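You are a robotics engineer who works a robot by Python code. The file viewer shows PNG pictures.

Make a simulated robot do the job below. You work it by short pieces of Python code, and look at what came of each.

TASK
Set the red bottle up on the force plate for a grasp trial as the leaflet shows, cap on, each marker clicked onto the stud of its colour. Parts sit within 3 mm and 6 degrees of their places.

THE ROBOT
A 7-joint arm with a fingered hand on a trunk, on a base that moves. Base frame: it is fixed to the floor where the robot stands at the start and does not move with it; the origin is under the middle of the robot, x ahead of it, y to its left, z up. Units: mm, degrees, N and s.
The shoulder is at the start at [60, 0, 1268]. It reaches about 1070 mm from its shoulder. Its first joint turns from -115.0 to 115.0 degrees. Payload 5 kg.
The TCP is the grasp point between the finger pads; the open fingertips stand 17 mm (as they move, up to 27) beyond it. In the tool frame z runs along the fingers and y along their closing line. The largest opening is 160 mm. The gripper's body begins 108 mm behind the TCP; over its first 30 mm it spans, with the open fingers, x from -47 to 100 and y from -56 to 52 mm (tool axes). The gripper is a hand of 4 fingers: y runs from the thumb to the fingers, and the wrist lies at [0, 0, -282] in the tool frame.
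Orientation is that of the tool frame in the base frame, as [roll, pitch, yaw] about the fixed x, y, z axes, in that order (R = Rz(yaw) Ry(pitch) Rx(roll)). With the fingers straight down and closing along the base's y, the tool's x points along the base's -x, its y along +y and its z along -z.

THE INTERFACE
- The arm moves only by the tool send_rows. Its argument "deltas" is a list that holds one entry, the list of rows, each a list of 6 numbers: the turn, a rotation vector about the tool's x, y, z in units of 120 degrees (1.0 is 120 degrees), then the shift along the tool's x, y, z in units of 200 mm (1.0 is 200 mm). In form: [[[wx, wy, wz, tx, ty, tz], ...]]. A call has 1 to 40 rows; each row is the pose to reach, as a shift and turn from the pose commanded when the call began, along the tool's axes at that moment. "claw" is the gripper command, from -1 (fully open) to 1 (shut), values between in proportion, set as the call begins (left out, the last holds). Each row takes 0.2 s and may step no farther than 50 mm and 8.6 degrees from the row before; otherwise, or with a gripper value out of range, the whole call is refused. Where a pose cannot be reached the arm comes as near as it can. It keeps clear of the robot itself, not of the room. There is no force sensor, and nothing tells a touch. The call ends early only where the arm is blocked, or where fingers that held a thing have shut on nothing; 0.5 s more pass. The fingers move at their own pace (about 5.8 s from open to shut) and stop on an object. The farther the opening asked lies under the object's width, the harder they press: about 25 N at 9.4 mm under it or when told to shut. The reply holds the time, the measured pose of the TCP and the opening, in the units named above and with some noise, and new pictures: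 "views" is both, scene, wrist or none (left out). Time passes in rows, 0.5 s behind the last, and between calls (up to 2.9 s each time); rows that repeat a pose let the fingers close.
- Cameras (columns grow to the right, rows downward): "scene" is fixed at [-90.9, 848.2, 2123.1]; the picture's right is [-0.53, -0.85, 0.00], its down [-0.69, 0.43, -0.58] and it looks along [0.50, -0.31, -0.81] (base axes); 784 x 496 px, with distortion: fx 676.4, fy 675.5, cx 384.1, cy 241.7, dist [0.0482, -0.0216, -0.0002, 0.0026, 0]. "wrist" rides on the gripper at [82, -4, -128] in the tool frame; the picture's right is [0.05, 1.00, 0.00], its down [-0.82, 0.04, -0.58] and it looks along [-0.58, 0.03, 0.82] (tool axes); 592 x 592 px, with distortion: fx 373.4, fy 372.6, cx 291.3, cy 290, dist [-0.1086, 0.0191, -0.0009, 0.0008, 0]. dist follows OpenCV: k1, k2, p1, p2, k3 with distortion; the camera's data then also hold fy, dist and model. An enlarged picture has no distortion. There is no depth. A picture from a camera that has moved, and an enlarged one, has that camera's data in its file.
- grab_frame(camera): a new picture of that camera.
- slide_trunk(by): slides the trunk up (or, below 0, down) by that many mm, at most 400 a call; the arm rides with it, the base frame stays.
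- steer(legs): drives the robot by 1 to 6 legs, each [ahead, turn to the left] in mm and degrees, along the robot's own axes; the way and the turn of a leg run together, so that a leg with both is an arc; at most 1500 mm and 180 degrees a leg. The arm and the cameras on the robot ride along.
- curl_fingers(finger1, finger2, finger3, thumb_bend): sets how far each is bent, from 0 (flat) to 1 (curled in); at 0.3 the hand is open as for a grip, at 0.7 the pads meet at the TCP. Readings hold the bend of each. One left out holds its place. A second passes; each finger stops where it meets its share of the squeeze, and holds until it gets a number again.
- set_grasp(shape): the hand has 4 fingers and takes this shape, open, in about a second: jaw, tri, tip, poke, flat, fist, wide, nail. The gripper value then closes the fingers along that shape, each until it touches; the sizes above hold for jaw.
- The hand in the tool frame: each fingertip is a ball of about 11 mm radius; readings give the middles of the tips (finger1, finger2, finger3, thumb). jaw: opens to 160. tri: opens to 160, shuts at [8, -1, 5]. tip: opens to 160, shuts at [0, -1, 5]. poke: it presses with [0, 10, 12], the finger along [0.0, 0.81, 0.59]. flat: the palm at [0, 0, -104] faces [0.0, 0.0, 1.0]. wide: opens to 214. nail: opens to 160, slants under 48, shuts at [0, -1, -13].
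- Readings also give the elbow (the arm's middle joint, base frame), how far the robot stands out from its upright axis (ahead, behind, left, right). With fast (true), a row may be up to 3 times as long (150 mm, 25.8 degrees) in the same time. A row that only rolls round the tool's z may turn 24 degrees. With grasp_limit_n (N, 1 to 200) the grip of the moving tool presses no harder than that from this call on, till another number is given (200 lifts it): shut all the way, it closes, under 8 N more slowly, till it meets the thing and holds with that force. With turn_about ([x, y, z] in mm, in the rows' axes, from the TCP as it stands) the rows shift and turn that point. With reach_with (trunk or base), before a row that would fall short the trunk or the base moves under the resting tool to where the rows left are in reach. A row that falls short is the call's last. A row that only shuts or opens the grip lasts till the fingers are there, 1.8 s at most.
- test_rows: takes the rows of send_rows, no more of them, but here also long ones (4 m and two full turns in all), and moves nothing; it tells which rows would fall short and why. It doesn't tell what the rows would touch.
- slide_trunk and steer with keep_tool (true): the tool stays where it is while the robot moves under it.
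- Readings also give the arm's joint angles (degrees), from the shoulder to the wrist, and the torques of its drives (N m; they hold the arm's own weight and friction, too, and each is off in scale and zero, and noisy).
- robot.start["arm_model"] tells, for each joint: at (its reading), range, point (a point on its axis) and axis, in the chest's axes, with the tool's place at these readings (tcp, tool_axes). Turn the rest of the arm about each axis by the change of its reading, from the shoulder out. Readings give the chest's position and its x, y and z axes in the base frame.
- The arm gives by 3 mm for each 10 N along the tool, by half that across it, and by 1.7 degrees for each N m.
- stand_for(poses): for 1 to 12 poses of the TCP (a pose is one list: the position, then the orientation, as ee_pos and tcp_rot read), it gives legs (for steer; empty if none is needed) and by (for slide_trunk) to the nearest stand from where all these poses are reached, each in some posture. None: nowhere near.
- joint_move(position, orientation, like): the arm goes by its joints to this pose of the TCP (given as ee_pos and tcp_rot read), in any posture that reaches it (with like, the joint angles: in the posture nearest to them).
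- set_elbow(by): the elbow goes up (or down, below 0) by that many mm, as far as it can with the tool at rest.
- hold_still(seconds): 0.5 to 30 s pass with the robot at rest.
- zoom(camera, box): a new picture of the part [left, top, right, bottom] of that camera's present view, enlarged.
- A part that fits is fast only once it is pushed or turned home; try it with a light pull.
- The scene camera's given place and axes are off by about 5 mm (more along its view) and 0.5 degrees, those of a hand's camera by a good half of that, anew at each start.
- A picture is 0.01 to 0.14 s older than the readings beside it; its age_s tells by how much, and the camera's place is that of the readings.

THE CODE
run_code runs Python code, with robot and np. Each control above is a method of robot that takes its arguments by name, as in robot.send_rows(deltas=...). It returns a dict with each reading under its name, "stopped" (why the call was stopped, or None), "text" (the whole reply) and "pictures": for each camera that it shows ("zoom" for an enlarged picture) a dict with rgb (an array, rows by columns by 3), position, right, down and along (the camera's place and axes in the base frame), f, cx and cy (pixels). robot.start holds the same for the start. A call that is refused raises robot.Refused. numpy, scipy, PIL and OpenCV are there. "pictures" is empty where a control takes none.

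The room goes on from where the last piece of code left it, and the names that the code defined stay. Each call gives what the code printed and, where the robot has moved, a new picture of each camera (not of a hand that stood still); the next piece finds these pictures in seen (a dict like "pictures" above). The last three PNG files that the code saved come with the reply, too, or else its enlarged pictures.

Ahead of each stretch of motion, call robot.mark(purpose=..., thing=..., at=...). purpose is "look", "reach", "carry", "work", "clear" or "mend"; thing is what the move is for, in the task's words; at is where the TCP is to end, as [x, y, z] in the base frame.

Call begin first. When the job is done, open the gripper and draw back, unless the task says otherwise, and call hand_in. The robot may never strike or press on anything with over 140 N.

Request:
begin()

```text
The code runs in /workdir/runs/start0.
time_s: 0.0
ee_pos: [492.3, -187.8, 1159.0]
tcp_rot: [180.0, 0.0, -180.0]
finger_gap: 160.4
shape: jaw
bend: [0.3, 0.3, 0.3, 0.3]
fingertips: [[29.5, 89.5, 7.2], [-0.2, 90.0, 7.6], [-30.3, 90.3, 7.1], [0.1, -91.3, 4.8]]
joint angles: [7.0, 14.0, -18.6, 111.9, -12.0, 64.3, -135.7]
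joint torques: [-0.33, -17.47, -0.74, -13.23, 0.05, -0.11, 0.02]
elbow: [185.4, -27.1, 1633.5]
trunk travel left (down, up): [-877.0, 113.0]
robot x, y, heading: [-0.1, -2.3, -0.1]
stands out: [560.0, 302.0, 345.0, 345.0]
chest position: [-0.5, -0.7, 1269.2]
chest axes: [[1.0, 0.0, 0.0], [0.0, 1.0, 0.0], [0.0, 0.0, 1.0]]
at 0 s; pictures: scene, wrist
```

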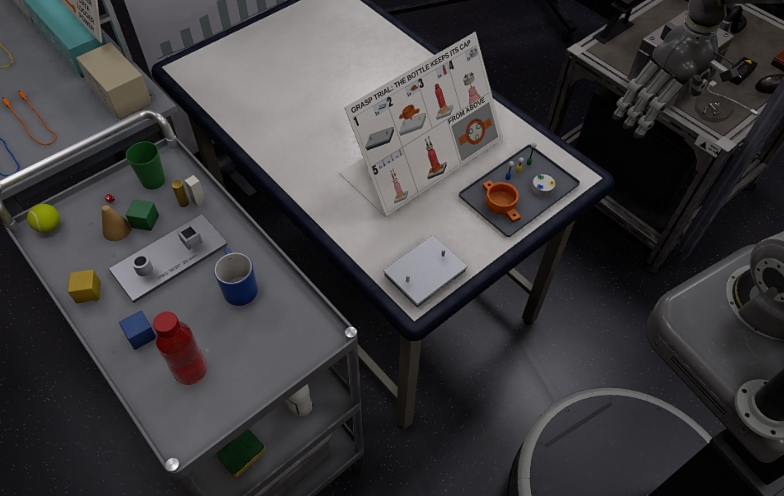

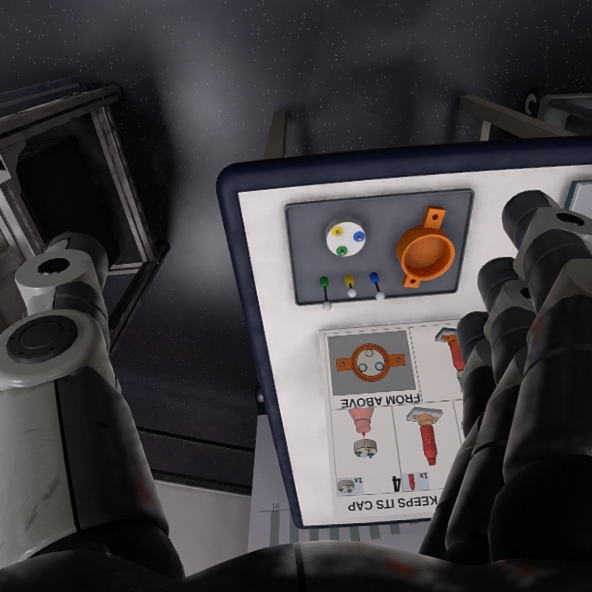

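```python
from PIL import Image
import json
print({k:v for k,v in robot.start.items() if k not in('pictures','text')})
def Z(cam,box,name):
    r=robot.zoom(camera=cam,box=box)
    p=r['pictures']['zoom']
    Image.fromarray(p['rgb']).save(name)
    print(name,p['rgb'].shape,{k:v for k,v in p.items() if k!='rgb'})
    return p
z1=Z('scene',[335,25,515,220],'a.png')
z2=Z('scene',[450,130,590,245],'b.png')
z3=Z('scene',[375,225,480,315],'c.png')
```

```text
{'stopped': None, 'time_s': 0.0, 'ee_pos': [492.3, -187.8, 1159.0], 'tcp_rot': [180.0, 0.0, -180.0], 'finger_gap': 160.4, 'shape': 'jaw', 'bend': [0.3, 0.3, 0.3, 0.3], 'fingertips': [[29.5, 89.5, 7.2], [-0.2, 90.0, 7.6], [-30.3, 90.3, 7.1], [0.1, -91.3, 4.8]], 'joint angles': [7.0, 14.0, -18.6, 111.9, -12.0, 64.3, -135.7], 'joint torques': [-0.33, -17.47, -0.74, -13.23, 0.05, -0.11, 0.02], 'elbow': [185.4, -27.1, 1633.5], 'trunk travel left (down, up)': [-877.0, 113.0], 'robot x, y, heading': [-0.1, -2.3, -0.1], 'stands out': [560.0, 302.0, 345.0, 345.0], 'chest position': [-0.5, -0.7, 1269.2], 'chest axes': [[1.0, 0.0, 0.0], [0.0, 1.0, 0.0], [0.0, 0.0, 1.0]], 'arm_model': {'at': [6.96, 14.0, -18.62, 111.93, -12.03, 64.32, -135.65], 'range': [[-112.0, 112.0], [-18.0, 155.0], [-147.0, 147.0], [2.0, 147.0], [-164.0, 164.0], [-164.0, 164.0], [-172.0, 172.0]], 'point': [[59.9, 0.0, -99.9], [59.9, 0.0, 0.1], [87.8, -3.4, 112.7], [187.4, -28.3, 366.4], [299.8, -84.3, 326.3], [492.6, -187.6, 172.5], [492.6, -187.6, 102.5]], 'axis': [[0.0, 0.0, -1.0], [0.1212, 0.9926, 0.0], [0.2402, -0.0293, 0.9703], [0.4224, 0.9031, -0.0772], [0.7211, -0.3864, -0.575], [0.6192, 0.6054, -0.5001], [0.0001, 0.0, -1.0]], 'slides': [False, False, False, False, False, False, False], 'tcp': [492.6, -187.6, -109.2], 'tool_axes': [[-1.0, -0.0001, -0.0001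], [-0.0001, 1.0, 0.0], [0.0001, 0.0, -1.0]]}}
a.png (501, 784, 3) {'position': array([ -90.9,  848.2, 2123.1]), 'right': array([-0.5252, -0.851 ,  0.    ]), 'down': array([-0.6903,  0.426 , -0.5848]), 'along': array([ 0.4976, -0.3071, -0.8112]), 'f': 1744.7, 'cx': 286.9, 'cy': 557.1, 'age_s': 0.032}
b.png (501, 784, 3) {'position': array([ -90.9,  848.2, 2123.1]), 'right': array([-0.5252, -0.851 ,  0.    ]), 'down': array([-0.6903,  0.426 , -0.5848]), 'along': array([ 0.4976, -0.3071, -0.8112]), 'f': 2951.1, 'cx': -197.4, 'cy': 486.8, 'age_s': 0.032}
c.png (501, 784, 3) {'position': array([ -90.9,  848.2, 2123.1]), 'right': array([-0.5252, -0.851 ,  0.    ]), 'down': array([-0.6903,  0.426 , -0.5848]), 'along': array([ 0.4976, -0.3071, -0.8112]), 'f': 3762.7, 'cx': 151.1, 'cy': 93.0, 'age_s': 0.032}
at 0 s; pictures: a.png, b.png, c.png
```

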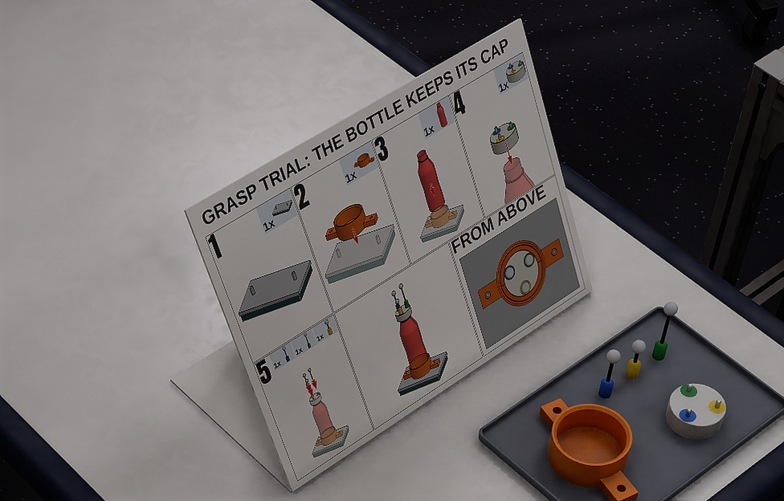

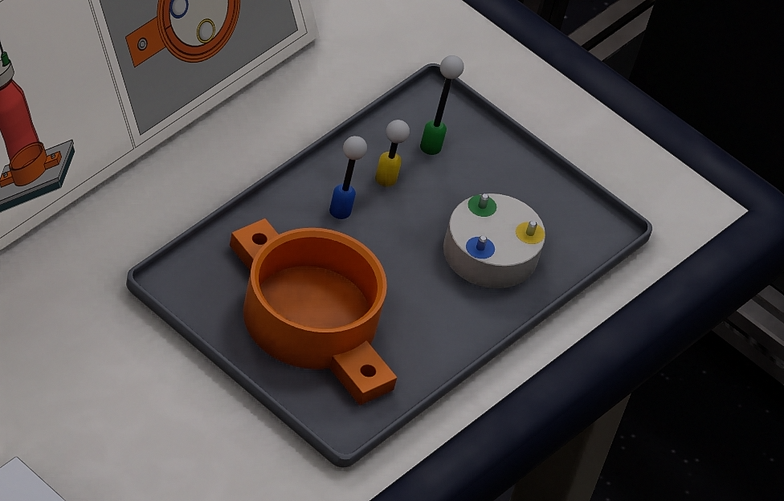

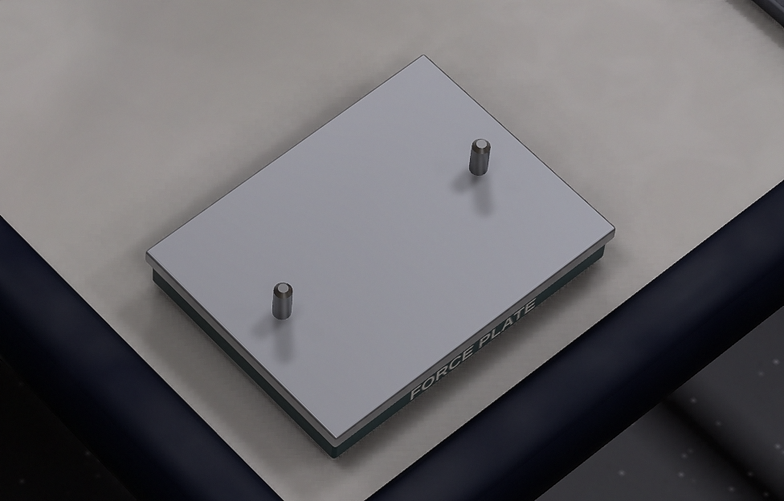

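```python
z1=Z('scene',[345,70,435,160],'a.png')
z2=Z('scene',[415,35,505,125],'b.png')
z3=Z('scene',[365,125,455,215],'c.png')
```

```text
a.png (501, 784, 3) {'position': array([ -90.9,  848.2, 2123.1]), 'right': array([-0.5252, -0.851 ,  0.    ]), 'down': array([-0.6903,  0.426 , -0.5848]), 'along': array([ 0.4976, -0.3071, -0.8112]), 'f': 3776.5, 'cx': 359.4, 'cy': 957.0, 'age_s': 0.032}
b.png (501, 784, 3) {'position': array([ -90.9,  848.2, 2123.1]), 'right': array([-0.5252, -0.851 ,  0.    ]), 'down': array([-0.6903,  0.426 , -0.5848]), 'along': array([ 0.4976, -0.3071, -0.8112]), 'f': 3783.4, 'cx': -30.1, 'cy': 1152.0, 'age_s': 0.032}
c.png (501, 784, 3) {'position': array([ -90.9,  848.2, 2123.1]), 'right': array([-0.5252, -0.851 ,  0.    ]), 'down': array([-0.6903,  0.426 , -0.5848]), 'along': array([ 0.4976, -0.3071, -0.8112]), 'f': 3766.2, 'cx': 248.0, 'cy': 649.7, 'age_s': 0.032}
at 0 s; pictures: a.png, b.png, c.png
```

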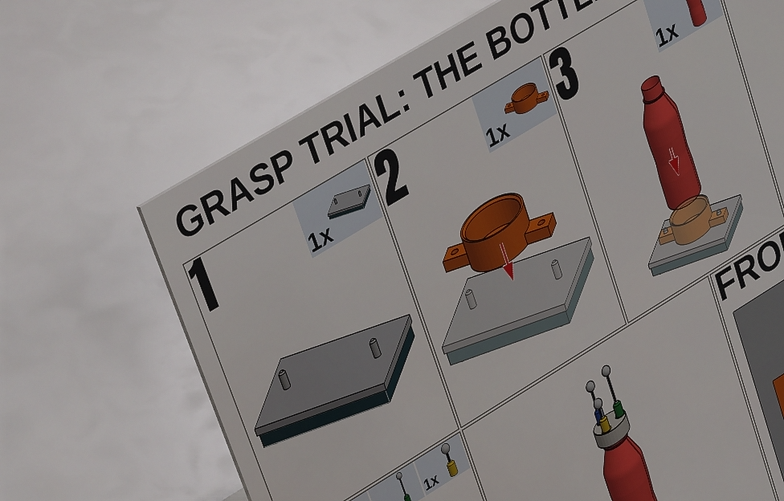

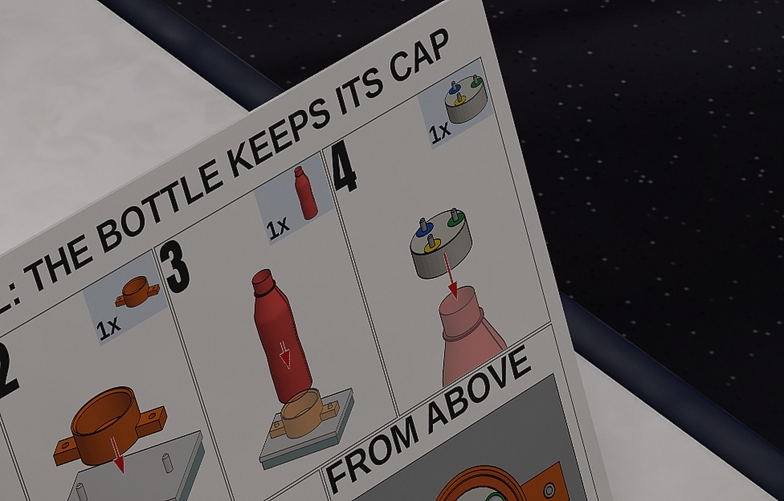

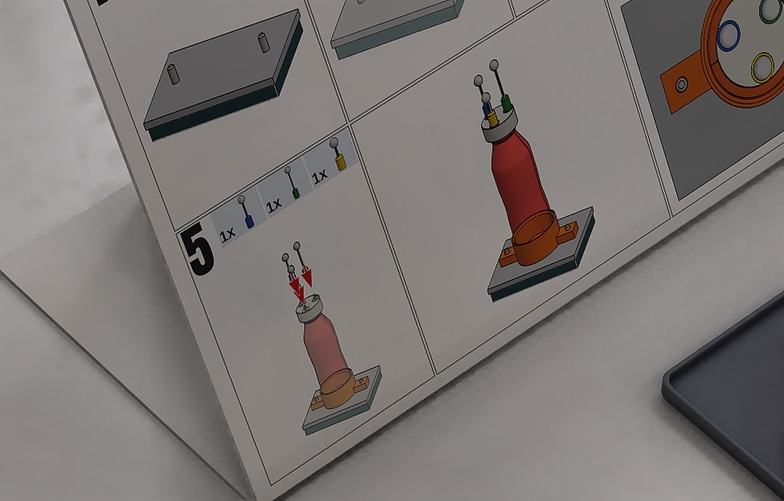

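```python
z1=Z('scene',[440,95,510,165],'a.png')
z2=Z('wrist',[320,320,425,425],'b.png')
z3=Z('wrist',[325,390,465,530],'c.png')
```

```text
a.png (501, 784, 3) {'position': array([ -90.9,  848.2, 2123.1]), 'right': array([-0.5252, -0.851 ,  0.    ]), 'down': array([-0.6903,  0.426 , -0.5848]), 'along': array([ 0.4976, -0.3071, -0.8112]), 'f': 4854.9, 'cx': -257.8, 'cy': 1050.7, 'age_s': 0.032}
b.png (592, 592, 3) {'position': array([ 411.9, -192.2, 1287.3]), 'right': array([-0.0529,  0.9986,  0.0026]), 'down': array([0.8153, 0.0417, 0.5776]), 'along': array([ 0.5767,  0.0327, -0.8164]), 'f': 2023.4, 'cx': -154.7, 'cy': -163.5, 'age_s': 0.026}
c.png (592, 592, 3) {'position': array([ 411.9, -192.2, 1287.3]), 'right': array([-0.0529,  0.9986,  0.0026]), 'down': array([0.8153, 0.0417, 0.5776]), 'along': array([ 0.5767,  0.0327, -0.8164]), 'f': 1402.5, 'cx': -118.0, 'cy': -380.0, 'age_s': 0.026}
at 0 s; pictures: a.png, b.png, c.png
```

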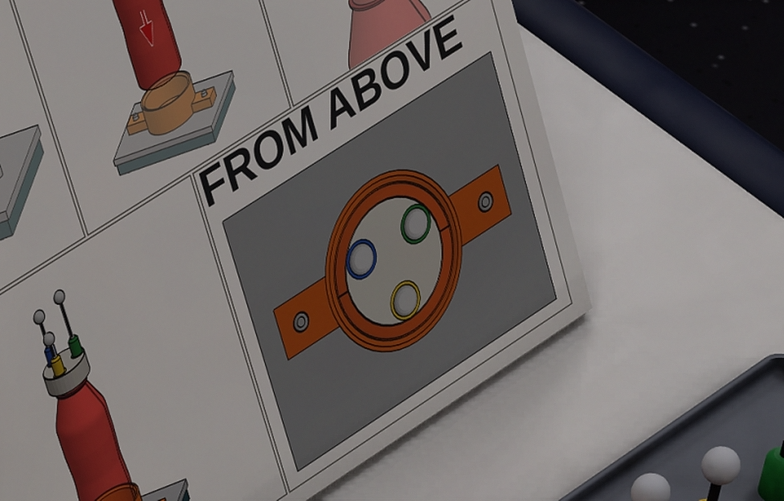

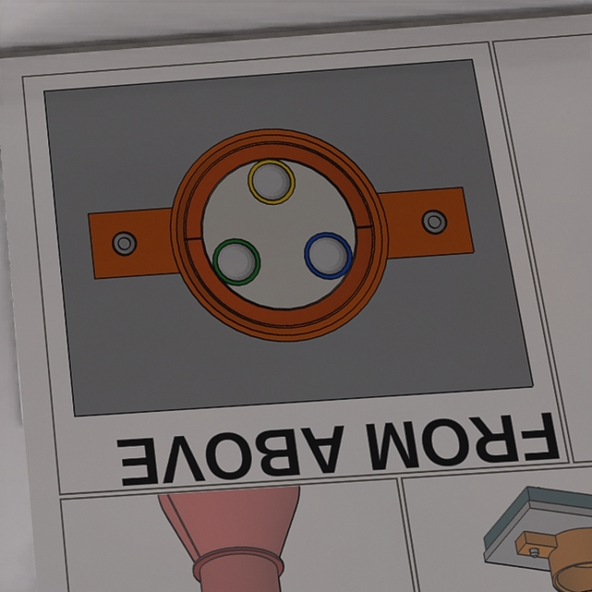

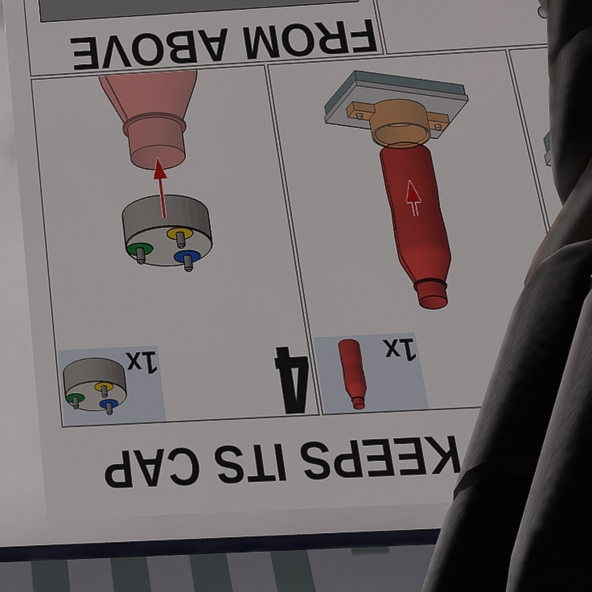

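```python
w_above=z2
w_hold=Z('wrist',[380,198,480,298],'a.png')
w_crown=Z('wrist',[300,210,400,315],'b.png')
s_bot=Z('scene',[135,300,230,395],'c.png')
```

```text
a.png (592, 592, 3) {'position': array([ 411.9, -192.2, 1287.3]), 'right': array([-0.0529,  0.9986,  0.0026]), 'down': array([0.8153, 0.0417, 0.5776]), 'along': array([ 0.5767,  0.0327, -0.8164]), 'f': 2087.2, 'cx': -498.8, 'cy': 538.8, 'age_s': 0.026}
b.png (592, 592, 3) {'position': array([ 411.9, -192.2, 1287.3]), 'right': array([-0.0529,  0.9986,  0.0026]), 'down': array([0.8153, 0.0417, 0.5776]), 'along': array([ 0.5767,  0.0327, -0.8164]), 'f': 2076.0, 'cx': -34.3, 'cy': 451.3, 'age_s': 0.026}
c.png (501, 784, 3) {'position': array([ -90.9,  848.2, 2123.1]), 'right': array([-0.5252, -0.851 ,  0.    ]), 'down': array([-0.6903,  0.426 , -0.5848]), 'along': array([ 0.4976, -0.3071, -0.8112]), 'f': 3573.9, 'cx': 1453.8, 'cy': -307.1, 'age_s': 0.032}
at 0 s; pictures: a.png, b.png, c.png
```

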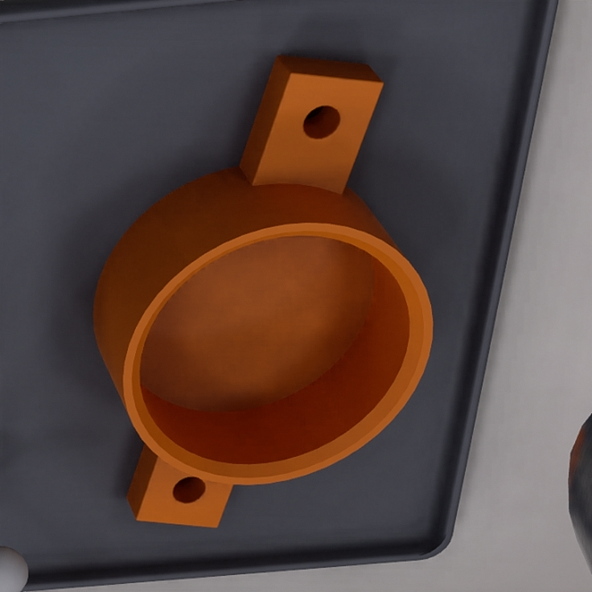

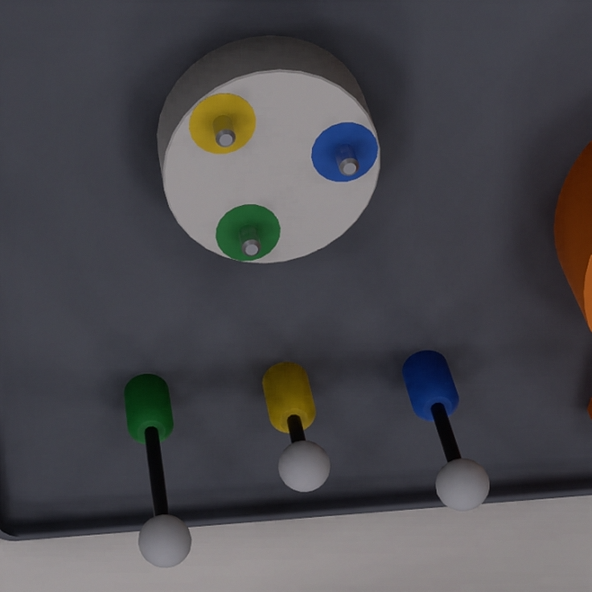

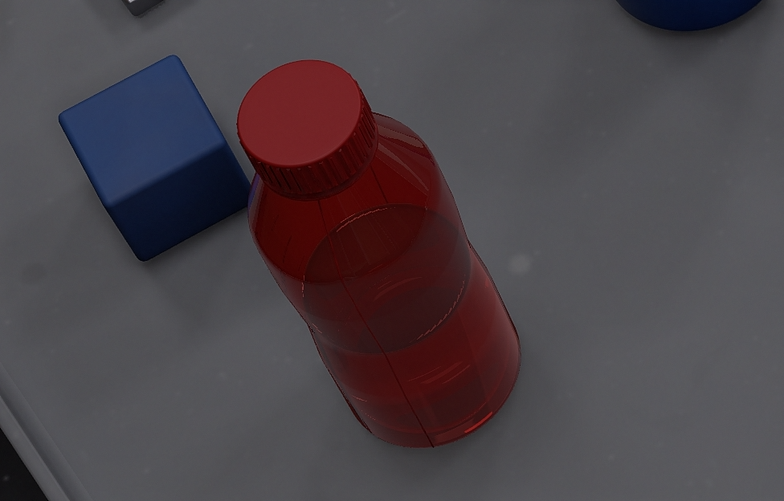

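```python
s_hold=Z('scene',[470,170,535,230],'a.png')
s_crown=Z('scene',[495,138,565,200],'b.png')
s_plate=Z('scene',[380,230,472,310],'c.png')
```

```text
a.png (501, 784, 3) {'position': array([ -90.9,  848.2, 2123.1]), 'right': array([-0.5252, -0.851 ,  0.    ]), 'down': array([-0.6903,  0.426 , -0.5848]), 'along': array([ 0.4976, -0.3071, -0.8112]), 'f': 5651.8, 'cx': -593.8, 'cy': 598.5, 'age_s': 0.032}
b.png (501, 784, 3) {'position': array([ -90.9,  848.2, 2123.1]), 'right': array([-0.5252, -0.851 ,  0.    ]), 'down': array([-0.6903,  0.426 , -0.5848]), 'along': array([ 0.4976, -0.3071, -0.8112]), 'f': 5472.2, 'cx': -782.6, 'cy': 837.1, 'age_s': 0.032}
c.png (501, 784, 3) {'position': array([ -90.9,  848.2, 2123.1]), 'right': array([-0.5252, -0.851 ,  0.    ]), 'down': array([-0.6903,  0.426 , -0.5848]), 'along': array([ 0.4976, -0.3071, -0.8112]), 'f': 4233.1, 'cx': 130.3, 'cy': 73.3, 'age_s': 0.032}
at 0 s; pictures: a.png, b.png, c.png
```

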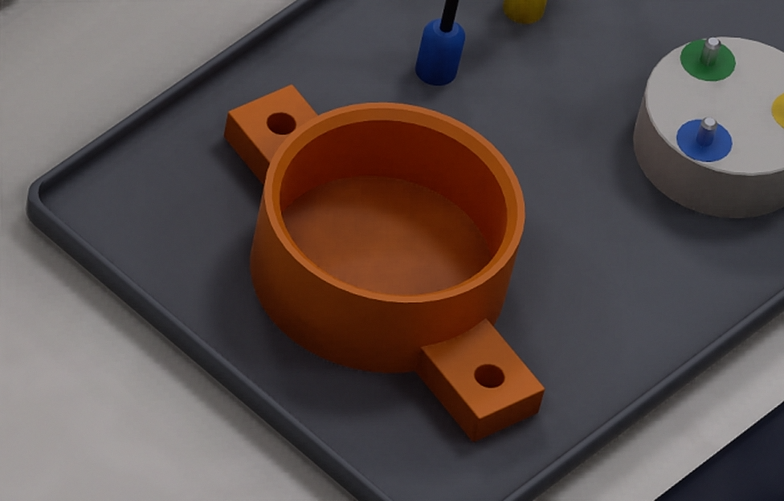

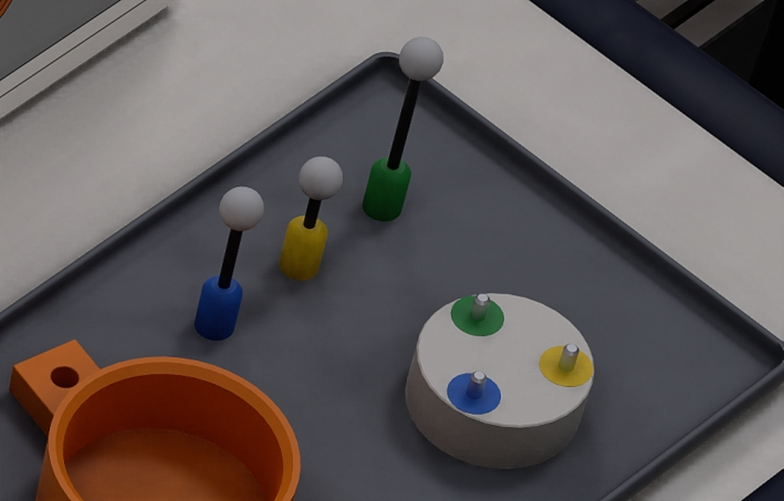

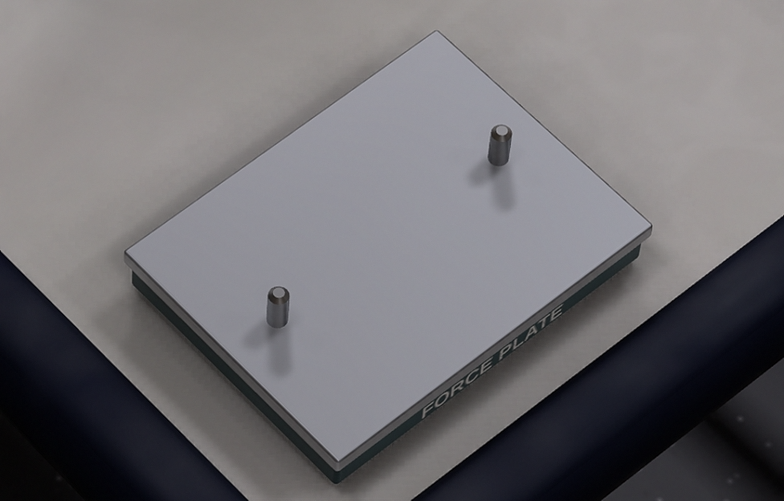

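```python
import cv2
from scipy.spatial.transform import Rotation as Rot
from scipy.optimize import least_squares
np.set_printoptions(precision=2,suppress=True,linewidth=160)
def camR(p):
    M=np.array([p['right'],p['down'],p['along']],float).T
    U,S,Vt=np.linalg.svd(M); return U@Vt
def ray(p,uv):
    if 'dist' in p and p['dist'] is not None:
        K=np.array([[p['f'],0,p['cx']],[0,p.get('fy',p['f']),p['cy']],[0,0,1]])
        x,y=cv2.undistortPoints(np.array([[uv]],float),K,np.array(p['dist'],float))[0,0]
    else:
        x,y=(uv[0]-p['cx'])/p['f'],(uv[1]-p['cy'])/p['f']
    d=camR(p)@np.array([x,y,1.]); return np.array(p['position'],float),d/np.linalg.norm(d)
def proj(p,X):
    X=np.atleast_2d(np.array(X,float)); c=(X-np.array(p['position']))@camR(p)
    if 'dist' in p and p['dist'] is not None:
        K=np.array([[p['f'],0,p['cx']],[0,p.get('fy',p['f']),p['cy']],[0,0,1]])
        return cv2.projectPoints(c,np.zeros(3),np.zeros(3),K,np.array(p['dist'],float))[0][:,0].squeeze()
    return np.c_[c[:,0]/c[:,2]*p['f']+p['cx'],c[:,1]/c[:,2]*p['f']+p['cy']].squeeze()
def tri(*obs):
    A=np.zeros((3,3));b=np.zeros(3);rs=[]
    for p,uv in obs:
        o,d=ray(p,uv);P=np.eye(3)-np.outer(d,d);A+=P;b+=P@o;rs.append((o,P))
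    X=np.linalg.solve(A,b);return X,[round(float(np.linalg.norm(P@(X-o))),2) for o,P in rs]
def onz(p,uv,z):
    o,d=ray(p,uv);return o+d*(z-o[2])/d[2]
pairs0={
'hole_near':((w_hold,(321.5,122)),(s_hold,(489,376))),
'hole_far':((w_hold,(189,489.5)),(s_hold,(281,123.5))),
'tabn1':((w_hold,(290,72)),(s_hold,(544,388))),
'tabn2':((w_hold,(384,83)),(s_hold,(477,418.5))),
'tabf1':((w_hold,(137,520)),(s_hold,(293,85))),
'tabf2':((w_hold,(218,528)),(s_hold,(228,112))),
'stud_y':((w_crown,(225.5,138.5)),(s_crown,(571.5,348.5))),
'stud_b':((w_crown,(348.5,168)),(s_crown,(479,376))),
'stud_g':((w_crown,(251,249)),(s_crown,(482.5,298.5))),
'ball_g':((w_crown,(165,541)),(s_crown,(421,59))),
'ball_y':((w_crown,(304,466)),(s_crown,(320.5,178))),
'ball_b':((w_crown,(462.5,484)),(s_crown,(241.5,208.5))),
'disc_y':((w_crown,(222.5,123)),(s_crown,(566,366.5))),
'disc_b':((w_crown,(344.5,152)),(s_crown,(474,393.5))),
'disc_g':((w_crown,(248,232.5)),(s_crown,(477.5,315.5))),
}
P0={}
for k,v in pairs0.items():
    X,e=tri(*v);P0[k]=X;print(k,X,e)
print(np.linalg.norm(P0['hole_near']-P0['hole_far']))
print({k:v for k,v in robot.start['pictures']['wrist'].items() if k!='rgb'})
print({k:v for k,v in robot.start['pictures']['scene'].items() if k!='rgb'})
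```

```text
hole_near [621.44  28.47 795.76] [1.8, 1.8]
hole_far [733.69  21.97 795.77] [1.41, 1.41]
tabn1 [609.11  17.13 795.38] [2.12, 2.12]
tabn2 [610.53  41.32 795.63] [1.98, 1.98]
tabf1 [744.46   9.46 795.98] [1.16, 1.16]
tabf2 [745.95  33.32 796.23] [1.22, 1.22]
stud_y [ 649.5  -112.13  811.  ] [1.56, 1.56]
stud_b [655.84 -79.67 811.45] [1.43, 1.43]
stud_g [ 680.83 -101.51  811.14] [1.28, 1.28]
ball_g [ 746.97 -120.41  851.65] [0.74, 0.74]
ball_y [740.47 -80.5  824.33] [1.09, 1.09]
ball_b [733.88 -40.7  838.98] [1.12, 1.12]
disc_y [ 649.38 -112.02  802.49] [1.58, 1.58]
disc_b [655.58 -79.48 803.24] [1.53, 1.53]
disc_g [ 680.64 -101.39  803.  ] [1.47, 1.47]
112.43026608293833
{'position': array([ 411.9, -192.2, 1287.3]), 'right': array([-0.05,  1.  ,  0.  ]), 'down': array([0.82, 0.04, 0.58]), 'along': array([ 0.58,  0.03, -0.82]), 'f': 373.4, 'cx': 291.3, 'cy': 290.0, 'fy': 372.6, 'dist': array([-0.11,  0.02, -0.  ,  0.  ,  0.  ]), 'model': 'radial', 'age_s': 0.026}
{'position': array([ -90.9,  848.2, 2123.1]), 'right': array([-0.53, -0.85,  0.  ]), 'down': array([-0.69,  0.43, -0.58]), 'along': array([ 0.5 , -0.31, -0.81]), 'f': 676.4, 'cx': 384.1, 'cy': 241.7, 'fy': 675.5, 'dist': array([ 0.05, -0.02, -0.  ,  0.  ,  0.  ]), 'model': 'radial', 'age_s': 0.032}
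at 0 s; pictures: none, as the robot has not moved
```

```python
def circ(c,r,n=200):
    t=np.linspace(0,2*np.pi,n);return np.c_[c[0]+r*np.cos(t),c[1]+r*np.sin(t),np.full(n,c[2])]
def fitc(P):
    P=np.array(P)[:,:2];A=np.c_[2*P,np.ones(len(P))];s=np.linalg.lstsq(A,(P**2).sum(1),rcond=None)[0]
    r=np.sqrt(s[2]+s[0]**2+s[1]**2);return s[:2],r,np.std(np.linalg.norm(P-s[:2],axis=1))
rim_w=[(310,222.5),(433,325),(245,485),(124,385),(400,251),(150,452)]
rim_s=[(385,102),(525,213),(405,302.5),(264,192)]
for z in (812,816,820,824):
    print(z,fitc([onz(w_hold,u,z) for u in rim_w]),fitc([onz(s_hold,u,z) for u in rim_s]))
cr_w=[(280,70),(380,157),(262,263),(163,175)]
cr_s=[(495,294),(594,370),(515,425),(416,352)]
print(fitc([onz(w_crown,u,803) for u in cr_w]),fitc([onz(s_crown,u,803) for u in cr_s]))
for z in (795,800,805):
    C=[onz(s_plate,u,z) for u in [(436,30),(652.5,225),(338,462),(124.5,252.5)]]
    print(z,np.array(C),[np.linalg.norm(C[i]-C[i-1]) for i in range(4)])
    print([onz(s_plate,u,z+18) for u in [(502,130),(278.5,292)]])
S=robot.start['pictures']['scene']
print('table',[onz(S,u,778) for u in [(415,335),(610,183),(155,68)]])
print('leaflet',[onz(S,u,778) for u in [(386,215),(502,138),(340,175)]])
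for z in (750,800,850,900):
    print(z,'bottle base',onz(s_bot,(437,370),z),'cart',[onz(S,u,z+40) for u in [(351,332),(172,464)]])
W=robot.start['pictures']['wrist']
print('leaflet top right',tri((S,(475,31)),(W,(299,527))))
```

```text
812 (array([679.46,  27.69]), np.float64(39.96698547459579), np.float64(0.2558390879641854)) (array([682.73,  20.95]), np.float64(39.1653029855274), np.float64(0.05907099274506276))
816 (array([677.21,  25.84]), np.float64(39.63063381901923), np.float64(0.2536860133748509)) (array([680.37,  23.47]), np.float64(39.04581460787533), np.float64(0.058890774629720526))
820 (array([674.96,  23.99]), np.float64(39.29428216344711), np.float64(0.2515329387853546)) (array([678.01,  26.  ]), np.float64(38.92632623022155), np.float64(0.05871055651443448))
824 (array([672.71,  22.14]), np.float64(38.95793050787215), np.float64(0.24937986419574107)) (array([675.65,  28.52]), np.float64(38.806837852564776), np.float64(0.05853033839919666))
(array([659.99, -97.98]), np.float64(28.150899193464078), np.float64(0.044959333596853994)) (array([663.54, -97.58]), np.float64(27.673030559310554), np.float64(0.3174469043974146))
795 [[678.98 233.09 795.  ]
 [560.44 214.86 795.  ]
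 [536.35 372.55 795.  ]
 [654.42 390.77 795.  ]] [np.float64(159.5823067896235), np.float64(119.93635034559973), np.float64(159.51643092628498), np.float64(119.47438597598386)]
[array([616.55, 246.54, 813.  ]), array([599.78, 357.88, 813.  ])]
800 [[676.08 235.41 800.  ]
 [557.98 217.25 800.  ]
 [533.99 374.34 800.  ]
 [651.62 392.5  800.  ]] [np.float64(158.98151503151186), np.float64(119.48481676248996), np.float64(158.91588717609193), np.float64(119.0245915855915)]
[array([613.85, 248.83, 818.  ]), array([597.14, 359.76, 818.  ])]
805 [[673.18 237.72 805.  ]
 [555.53 219.63 805.  ]
 [531.62 376.13 805.  ]
 [648.81 394.22 805.  ]] [np.float64(158.38072327340012), np.float64(119.0332831793803), np.float64(158.31534342589887), np.float64(118.57479719519934)]
[array([611.15, 251.13, 823.  ]), array([594.5 , 361.63, 823.  ])]
table [array([479.89, 415.16, 778.  ]), array([ 586.62, -258.32,  778.  ]), array([1638.84,  585.72,  778.  ])]
leaflet [array([802.52, 291.2 , 778.  ]), array([ 863.47, -120.9 ,  778.  ]), array([980.25, 323.93, 778.  ])]
750 bottle base [677.97 871.59 750.  ] cart [array([555.36, 535.59, 790.  ]), array([488.78, 977.86, 790.  ])]
800 bottle base [649.97 870.74 800.  ] cart [array([531.12, 547.31, 840.  ]), array([467.04, 973.  , 840.  ])]
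850 bottle base [621.97 869.89 850.  ] cart [array([506.88, 559.04, 890.  ]), array([445.3 , 968.14, 890.  ])]
900 bottle base [593.98 869.03 900.  ] cart [array([482.64, 570.76, 940.  ]), array([423.56, 963.27, 940.  ])]
leaflet top right (array([1047.66, -136.21, 1025.78]), [18.07, 18.07])
at 0 s; pictures: none, as the robot has not moved
```

```python
s_hand0=Z('scene',[590,0,750,150],'a.png')
s_base0=Z('scene',[330,210,784,496],'b.png')
s_cart=Z('scene',[0,100,380,496],'c.png')
for i in range(6):
    r=robot.grab_frame(camera='wrist')
    p=r['pictures']['wrist']
    print([k for k in r.keys()] if i==0 else '',p['position'].tolist(),p['right'].tolist(),p['along'].tolist(), r.get('ee_pos'), r.get('time_s'))
```

```text
a.png (501, 784, 3) {'position': array([ -90.9,  848.2, 2123.1]), 'right': array([-0.53, -0.85,  0.  ]), 'down': array([-0.69,  0.43, -0.58]), 'along': array([ 0.5 , -0.31, -0.81]), 'f': 2276.3, 'cx': -555.6, 'cy': 805.2, 'age_s': 0.032}
b.png (501, 784, 3) {'position': array([ -90.9,  848.2, 2123.1]), 'right': array([-0.53, -0.85,  0.  ]), 'down': array([-0.69,  0.43, -0.58]), 'along': array([ 0.5 , -0.31, -0.81]), 'f': 1187.0, 'cx': 94.8, 'cy': 56.3, 'age_s': 0.032}
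c.png (501, 784, 3) {'position': array([ -90.9,  848.2, 2123.1]), 'right': array([-0.53, -0.85,  0.  ]), 'down': array([-0.69,  0.43, -0.58]), 'along': array([ 0.5 , -0.31, -0.81]), 'f': 859.1, 'cx': 508.5, 'cy': 179.7, 'age_s': 0.032}
['stopped', 'text', 'taken', 'pictures'] [411.9, -192.2, 1287.3] [-0.0529, 0.9986, 0.0026] [0.5767, 0.0327, -0.8164] None None
 [411.9, -192.2, 1287.3] [-0.0529, 0.9986, 0.0026] [0.5767, 0.0327, -0.8164] None None
 [411.9, -192.2, 1287.3] [-0.0529, 0.9986, 0.0026] [0.5767, 0.0327, -0.8164] None None
 [411.9, -192.2, 1287.3] [-0.0529, 0.9986, 0.0026] [0.5767, 0.0327, -0.8164] None None
 [411.9, -192.2, 1287.3] [-0.0529, 0.9986, 0.0026] [0.5767, 0.0327, -0.8164] None None
 [411.9, -192.2, 1287.3] [-0.0529, 0.9986, 0.0026] [0.5767, 0.0327, -0.8164] None None
at 0 s; pictures: a.png, b.png, c.png
```

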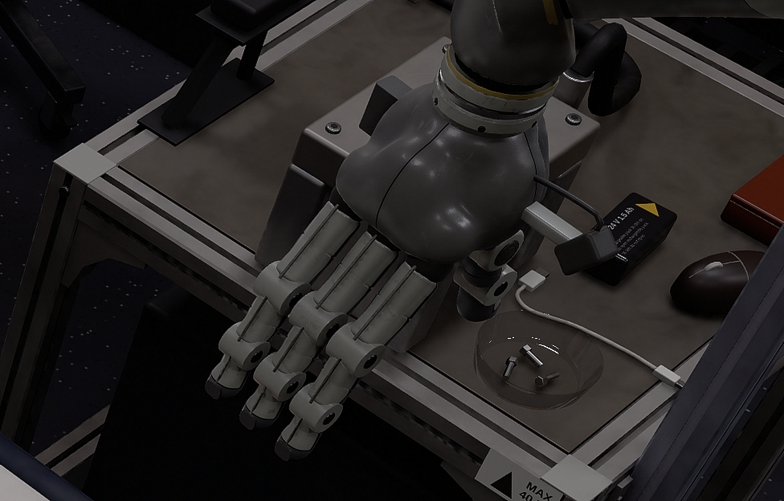

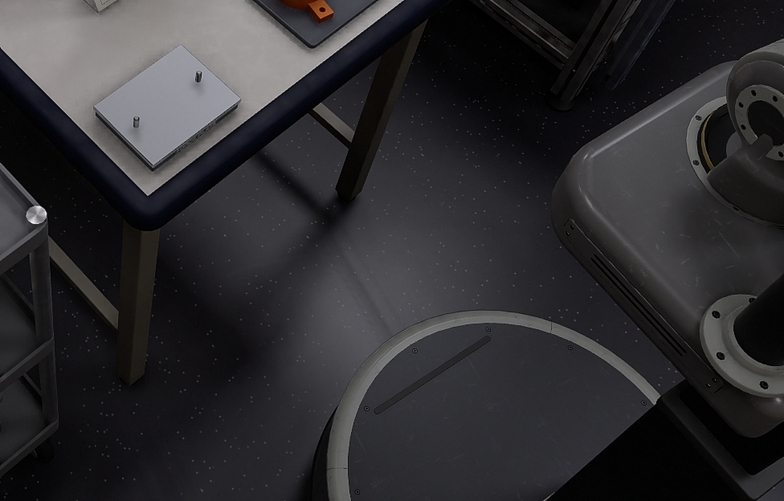

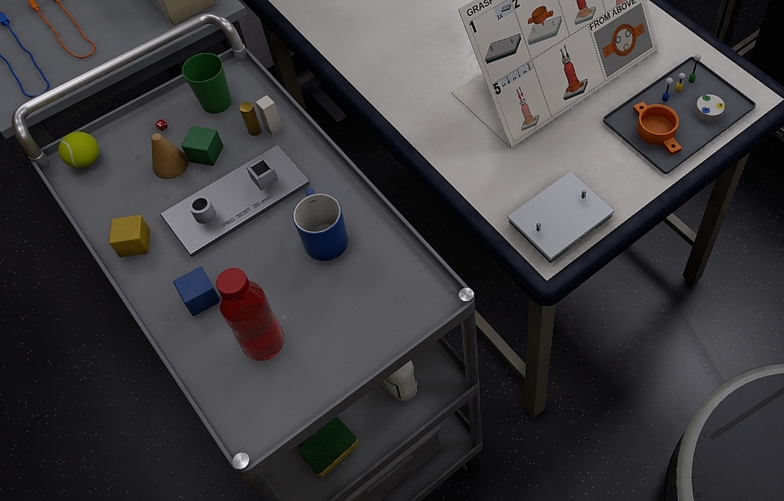

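```python
from scipy.spatial.transform import Slerp
R0=np.diag([-1.,1,-1])
def Rdown(yaw): return Rot.from_euler('z',yaw,degrees=True).as_matrix()@R0
def Rof(r): return Rot.from_euler('xyz',r['tcp_rot'],degrees=True).as_matrix()
def rpy(R): return Rot.from_matrix(R).as_euler('xyz',degrees=True).tolist()
cmd={'p':np.array(robot.start['ee_pos'],float),'R':Rof(robot.start)}
last=robot.start
def claw_of(w): return float(np.clip(1-2*w/160.,-1,1))
def to_rows(poses):
    rows=[]
    for p,R in poses:
        w=Rot.from_matrix(cmd['R'].T@R).as_rotvec(degrees=True)/120
        t=cmd['R'].T@(np.array(p)-cmd['p'])/200
        rows.append([float(x) for x in (*w,*t)])
    return rows
def show(r):
    print('t',r['time_s'],'pos',r['ee_pos'],'rot',r['tcp_rot'],'gap',r['finger_gap'],'stopped',r['stopped'])
    print('   err',np.array(r['ee_pos'])-cmd['p'],Rot.from_matrix(Rof(r)@cmd['R'].T).as_rotvec(degrees=True),'tips',r['fingertips'])
    print('   q',r['joint angles'],'tau',r['joint torques'])
def send(poses,claw=None,**kw):
    global last
    a=dict(deltas=[to_rows(poses)],**kw)
    if claw is not None:a['claw']=claw
    r=robot.send_rows(**a);last=r
    cmd['p']=np.array(poses[-1][0],float);cmd['R']=poses[-1][1]
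    show(r)
    if r['stopped']: print(r['text'])
    return r
def path(wps,R1=None,step=40,rstep=7,blend=60,rot_span=(0,1),nmin=2):
    # smooth path from the commanded pose through waypoints with rounded corners
    P=[cmd['p']]+[np.array(w,float) for w in wps];pts=[P[0]]
    for i in range(1,len(P)-1):
        a,b,c=P[i-1],P[i],P[i+1]
        la,lc=np.linalg.norm(a-b),np.linalg.norm(c-b)
        s=b+(a-b)/la*min(blend,la*.5);e=b+(c-b)/lc*min(blend,lc*.5)
        for t in np.linspace(0,1,20):pts.append((1-t)**2*s+2*t*(1-t)*b+t*t*e)
    pts.append(P[-1]);pts=np.array(pts)
    L=np.r_[0,np.cumsum(np.linalg.norm(np.diff(pts,axis=0),axis=1)+1e-9)]
    R1=cmd['R'] if R1 is None else R1
    sl=Slerp([0,1],Rot.from_matrix([cmd['R'],R1]))
    for n in range(nmin,41):
        v=np.minimum(1,np.minimum(np.arange(1,n+1),np.arange(n,0,-1))/2.5);u=np.cumsum(v)/v.sum()
        ps=np.c_[[np.interp(u*L[-1],L,pts[:,k]) for k in range(3)]].T
        ur=np.clip((u-rot_span[0])/(rot_span[1]-rot_span[0]),0,1)
        ang=np.degrees(Rot.from_matrix(cmd['R'].T@R1).magnitude())
        if np.max(np.diff(np.r_[0,u]))*L[-1]<=step and np.max(np.diff(np.r_[0,ur]))*ang<=rstep:break
    return [(ps[i],sl(ur[i]).as_matrix()) for i in range(n)]
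def zoom_at(cam,X,half,name=None):
    p=robot.grab_frame(camera=cam)['pictures'][cam]
    u,v=proj(p,X);H,Wd=p['rgb'].shape[:2]
    hx=half*(Wd/H if cam=='scene' else 1)
    u=np.clip(u,hx,Wd-hx);v=np.clip(v,half,H-half)
    z=robot.zoom(camera=cam,box=[int(round(u-hx)),int(round(v-half)),int(round(u+hx)),int(round(v+half))])['pictures']['zoom']
    if name:Image.fromarray(z['rgb']).save(name)
    return z
ps=path([[677.5,26,960],[677.5,26,880]],Rdown(-3.3))
print(len(ps),robot.test_rows(deltas=[to_rows(ps)])['text'])
robot.mark(purpose='reach',thing='orange holder',at=[677.5,26,812])
r=send(ps,claw=claw_of(112))
```

```text
13 every row is in reach
fingertips at the last pose, as now bent (base frame): [[653.0, 118.0, 873.0], [683.0, 116.0, 873.0], [713.0, 114.0, 873.0], [673.0, -66.0, 876.0]]
t 3.1 pos [679.0, 24.8, 878.6] rot [-180.0, -0.2, 177.0] gap 111.5 stopped None
   err [ 1.5 -1.2 -1.4] [0.01 0.2  0.3 ] tips [[30.5, 66.3, 6.1], [0.6, 66.2, 6.5], [-30.6, 65.7, 5.4], [0.1, -67.9, 3.8]]
   q [-8.6, 57.3, -9.1, 85.0, 0.5, 45.1, -104.7] tau [-0.43, -29.96, -1.1, -11.18, 0.15, -0.17, 0.11]
at 3 s; pictures: scene, wrist
```

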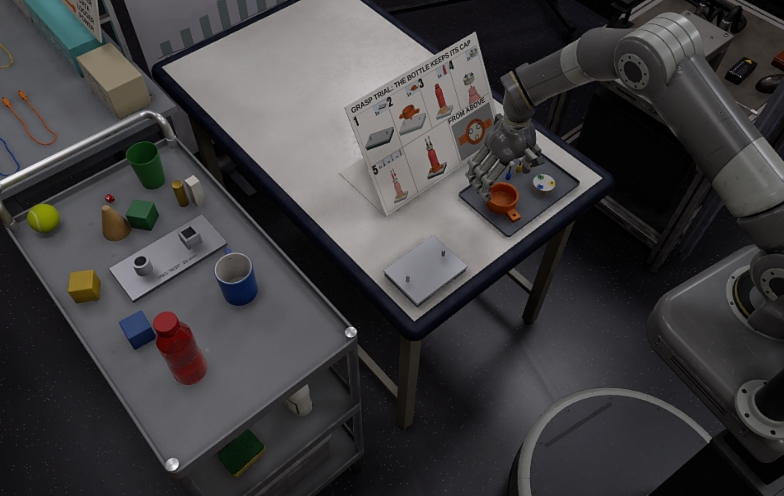

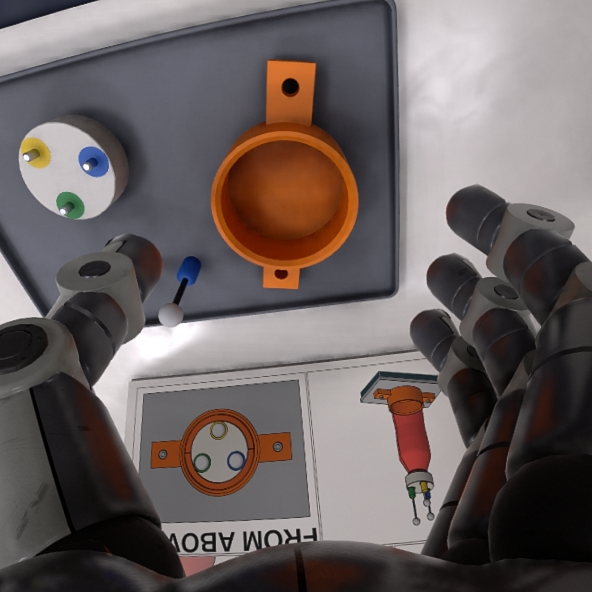

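```python
r1=r;W1=seen['wrist'];S1=seen['scene']
w1_hold=Z('wrist',[165,50,410,295],'a.png')
w1_crown=Z('wrist',[10,105,135,230],'b.png')
w1_above=Z('wrist',[130,360,320,550],'c.png')
w1_tab=robot.zoom(camera='wrist',box=[240,45,340,145])['pictures']['zoom']
w1_tab2=robot.zoom(camera='wrist',box=[150,200,310,360])['pictures']['zoom']
s1_hand=robot.zoom(camera='scene',box=[450,110,570,215])['pictures']['zoom']
```

```text
a.png (592, 592, 3) {'position': array([ 597.8,   26.8, 1006.8]), 'right': array([ 0.,  1., -0.]), 'down': array([ 0.82, -0.  ,  0.57]), 'along': array([ 0.57, -0.  , -0.82]), 'f': 849.9, 'cx': 305.9, 'cy': 580.2, 'age_s': 0.05}
b.png (592, 592, 3) {'position': array([ 597.8,   26.8, 1006.8]), 'right': array([ 0.,  1., -0.]), 'down': array([ 0.82, -0.  ,  0.57]), 'along': array([ 0.57, -0.  , -0.82]), 'f': 1484.2, 'cx': 1227.9, 'cy': 821.5, 'age_s': 0.05}
c.png (592, 592, 3) {'position': array([ 597.8,   26.8, 1006.8]), 'right': array([ 0.,  1., -0.]), 'down': array([ 0.82, -0.  ,  0.57]), 'along': array([ 0.57, -0.  , -0.82]), 'f': 1043.6, 'cx': 498.0, 'cy': -197.2, 'age_s': 0.05}
at 3 s; pictures: a.png, b.png, c.png
```

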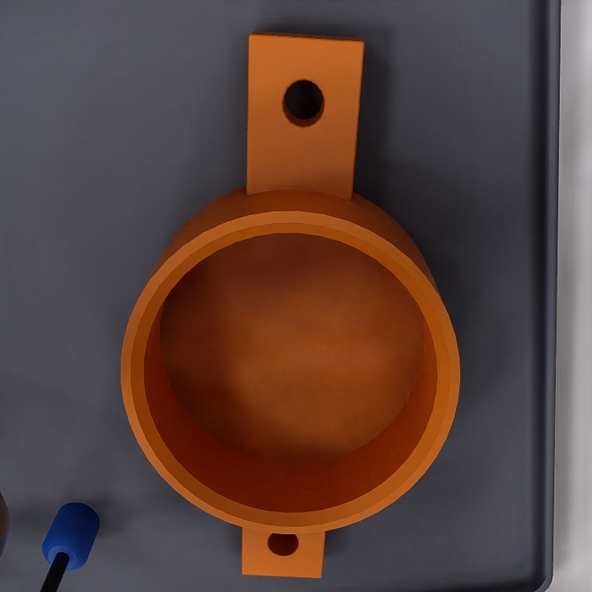

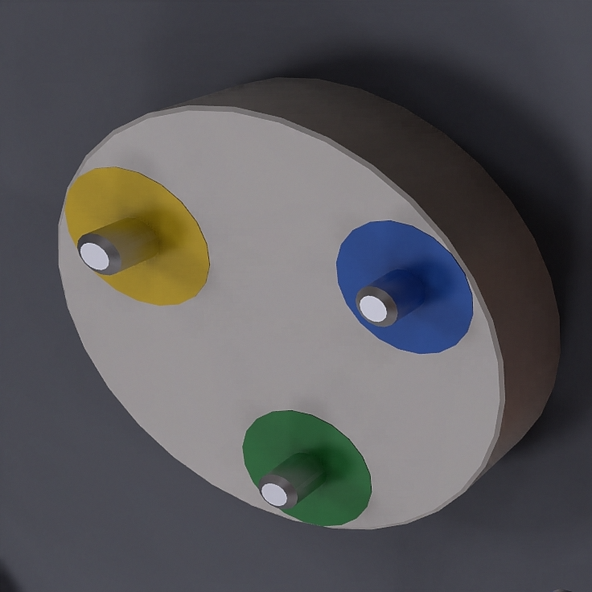

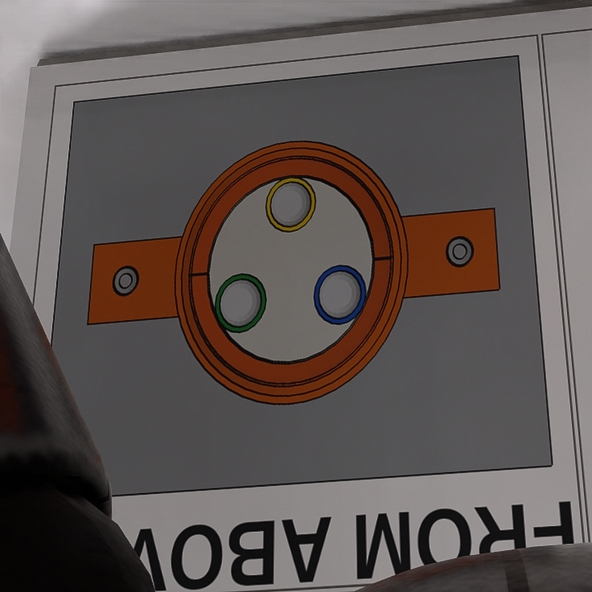

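```python
src=np.float32([(74.5,101.5),(518,56),(551.5,465.5),(0,0)])
# use first wrist view, all four corners are seen there
src=np.float32([(44.5,90.5),(472,58.5),(533,386),(75.5,416)])
H=cv2.getPerspectiveTransform(src,np.float32([(80,-60),(-80,-60),(-80,60),(80,60)]))
print(cv2.perspectiveTransform(np.float32([[(124.5,243),(434.5,222),(271.5,181.5),(236.5,262),(328.5,255.5)]]),H))
OBS=[] # (name, cam kind, view id, picture, uv)
for k,(a,b) in pairs0.items():
    OBS.append((k,'w',0,a[0],a[1]));OBS.append((k,'s',0,b[0],b[1]))
def add(kind,vid,p,d):
    for k,uv in d.items():OBS.append((k,kind,vid,p,uv))
add('w',1,w1_hold,{'hole_near':(303.5,103),'tabn1':(249,37.5),'tabn2':(364,42),'tabf1':(242,574.5),'tabf2':(321.5,578)})
add('w',1,w1_crown,{'stud_y':(94.5,256),'stud_b':(373,308.5),'stud_g':(274,494),'disc_y':(138,237.5),'disc_b':(405,288.5),'disc_g':(307.5,469)})
add('w',1,w1_above,{'L1':(74.5,101.5),'L2':(518,56),'L3':(551.5,465.5),'Ld1':(125.5,281),'Ld2':(459.5,251.5)})
add('w',0,w_above,{'L1':(44.5,90.5),'L2':(472,58.5),'L3':(533,386),'L4':(75.5,416),'Ld1':(124.5,243),'Ld2':(434.5,222)})
s_above=dict(S,f=4854.9,cx=-257.8,cy=1050.7,dist=None)
add('s',0,s_above,{'L1':(556.5,298.5),'L2':(297.5,471),'L3':(222.5,220),'L4':(490.5,51.5),'Ld1':(485.5,201.5),'Ld2':(301,321.5)})
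CAL={'w':np.zeros(6),'s':np.zeros(6)};VD={}
def corr(p,c,d=None):
    R=camR(p);q=dict(p);pos=np.array(p['position'])+R@c[3:];R=R@Rot.from_rotvec(c[:3],degrees=True).as_matrix()
    if d is not None:
        pos=pos+d[3:];R=Rot.from_rotvec(d[:3],degrees=True).as_matrix()@R
    q['position']=pos;q['right'],q['down'],q['along']=R.T;return q
def BA(extra=None,verbose=True):
    global PTS
    from collections import Counter
    cnt=Counter(o[0] for o in OBS);names=[n for n in cnt if cnt[n]>1]
    obs=[o for o in OBS if o[0] in names];vids=sorted({o[2] for o in obs if o[1]=='w'})
    X0=[tri(*[(o[3],o[4]) for o in obs if o[0]==n])[0] for n in names]
    pre=[(names.index(n),k,vids.index(v) if k=='w' else -1,camR(p),np.array(p['position'],float),camR(p).T@ray(p,uv)[1],max(1.0/p['f'],2e-4)) for n,k,v,p,uv in obs]
    ii=np.array([a[0] for a in pre]);isw=np.array([a[1]=='w' for a in pre]);vi=np.array([a[2] for a in pre])
    Rs=np.array([a[3] for a in pre]);Os=np.array([a[4] for a in pre]);Ds=np.array([a[5] for a in pre]);sg=np.array([a[6] for a in pre])
    nv=len(vids)
    def f(x):
        cw,cs=x[:6],x[6:12];D=np.vstack([x[12:12+6*nv].reshape(-1,6),np.zeros(6)]);X=x[12+6*nv:].reshape(-1,3)
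        c=np.where(isw[:,None],cw,cs);d=D[vi]
        pos=Os+np.einsum('nij,nj->ni',Rs,c[:,3:])+d[:,3:]
        R=Rot.from_rotvec(d[:,:3],degrees=True).as_matrix()@Rs@Rot.from_rotvec(c[:,:3],degrees=True).as_matrix()
        v=np.einsum('nji,nj->ni',R,X[ii]-pos)
        e=(v[:,:2]/v[:,2:]-Ds[:,:2]/Ds[:,2:])/sg[:,None]
        out=[e.ravel(),cw/[.3,.3,.3,2.5,2.5,3],cs/[.5,.5,.5,5,5,8],(D[:-1]/[.06,.06,.06,.3,.3,.3]).ravel()]
        if extra:out.append(np.array(extra(dict(zip(names,X)))))
        return np.concatenate(out)
    s=least_squares(f,np.r_[np.zeros(12+6*nv),np.ravel(X0)],loss='soft_l1',f_scale=2)
    x=s.x;CAL['w']=x[:6];CAL['s']=x[6:12]
    for i,v in enumerate(vids):VD[v]=x[12+6*i:18+6*i]
    PTS=dict(zip(names,x[12+6*nv:].reshape(-1,3)))
    sd=np.sqrt(np.diag(np.linalg.inv(s.jac.T@s.jac)))
    e=np.linalg.norm(s.fun[:2*len(obs)].reshape(-1,2),axis=1)
    print('wrist',x[:6],'+-',sd[:6]);print('scene',x[6:12],'+-',sd[6:12]);print('rms',np.sqrt(np.mean(e**2)),[(o[0],o[1],o[2],round(float(a),1)) for o,a in zip(obs,e) if a>2.2])
    if verbose:
        for v in vids:print('view',v,VD[v])
        for i,n in enumerate(names):print(n,PTS[n],sd[12+6*nv+3*i:][:3])
def flat(P,groups,s=.15):
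    o=[]
    for g in groups:
        z=np.array([P[k][2] for k in g if k in P])
        if len(z)>1:o+=list((z-z.mean())/s)
    return o
GR=[['hole_near','hole_far','tabn1','tabn2','tabf1','tabf2'],['stud_y','stud_b','stud_g'],['disc_y','disc_b','disc_g']]
BA(lambda P:flat(P,GR))
```

```text
[[[ 56.2   -0.11]
  [-55.98   0.19]
  [  0.17 -18.94]
  [ 16.69   9.65]
  [-16.43   9.61]]]
wrist [-0.07 -0.06 -0.03 -0.51 -0.87  0.78] +- [0.12 0.09 0.18 2.37 2.44 2.88]
scene [-0.21  0.22 -0.34 -2.17 -2.7  -7.49] +- [0.13 0.15 0.16 4.15 4.03 4.33]
rms 0.5227478255506408 []
view 0 [-0.01  0.01 -0.02  0.03  0.   -0.03]
view 1 [ 0.01 -0.02  0.02 -0.04 -0.01  0.02]
hole_near [618.61  25.4  797.37] [2.69 2.49 2.84]
hole_far [730.57  19.17 797.35] [2.74 2.49 2.84]
tabn1 [606.51  14.12 797.31] [2.7  2.5  2.84]
tabn2 [607.58  38.06 797.36] [2.68 2.5  2.84]
tabf1 [741.57   6.75 797.39] [2.75 2.48 2.84]
tabf2 [743.04  30.52 797.38] [2.73 2.49 2.84]
stud_y [ 645.72 -114.53  814.98] [2.77 2.48 2.84]
stud_b [652.2  -82.18 814.93] [2.74 2.47 2.84]
stud_g [ 676.97 -103.86  814.95] [2.77 2.47 2.84]
ball_g [ 743.06 -122.38  854.93] [2.8  2.45 2.91]
ball_y [736.79 -82.8  827.12] [2.78 2.47 2.91]
ball_b [730.53 -43.22 841.18] [2.73 2.46 2.88]
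disc_y [ 645.63 -114.32  806.36] [2.78 2.48 2.85]
disc_b [652.08 -82.   806.37] [2.75 2.47 2.85]
disc_g [ 676.87 -103.68  806.37] [2.78 2.47 2.85]
L1 [ 855.87 -103.98  797.06] [2.89 2.49 2.99]
L2 [834.72  31.62 797.45] [2.78 2.51 2.94]
L3 [885.99  39.25 886.32] [2.72 2.52 2.9 ]
Ld1 [878.31 -79.89 841.66] [2.84 2.5  2.96]
Ld2 [863.53  15.15 841.84] [2.77 2.51 2.92]
L4 [906.96 -96.15 886.14] [2.86 2.52 2.98]
at 3 s; pictures: none, as the robot has not moved
```

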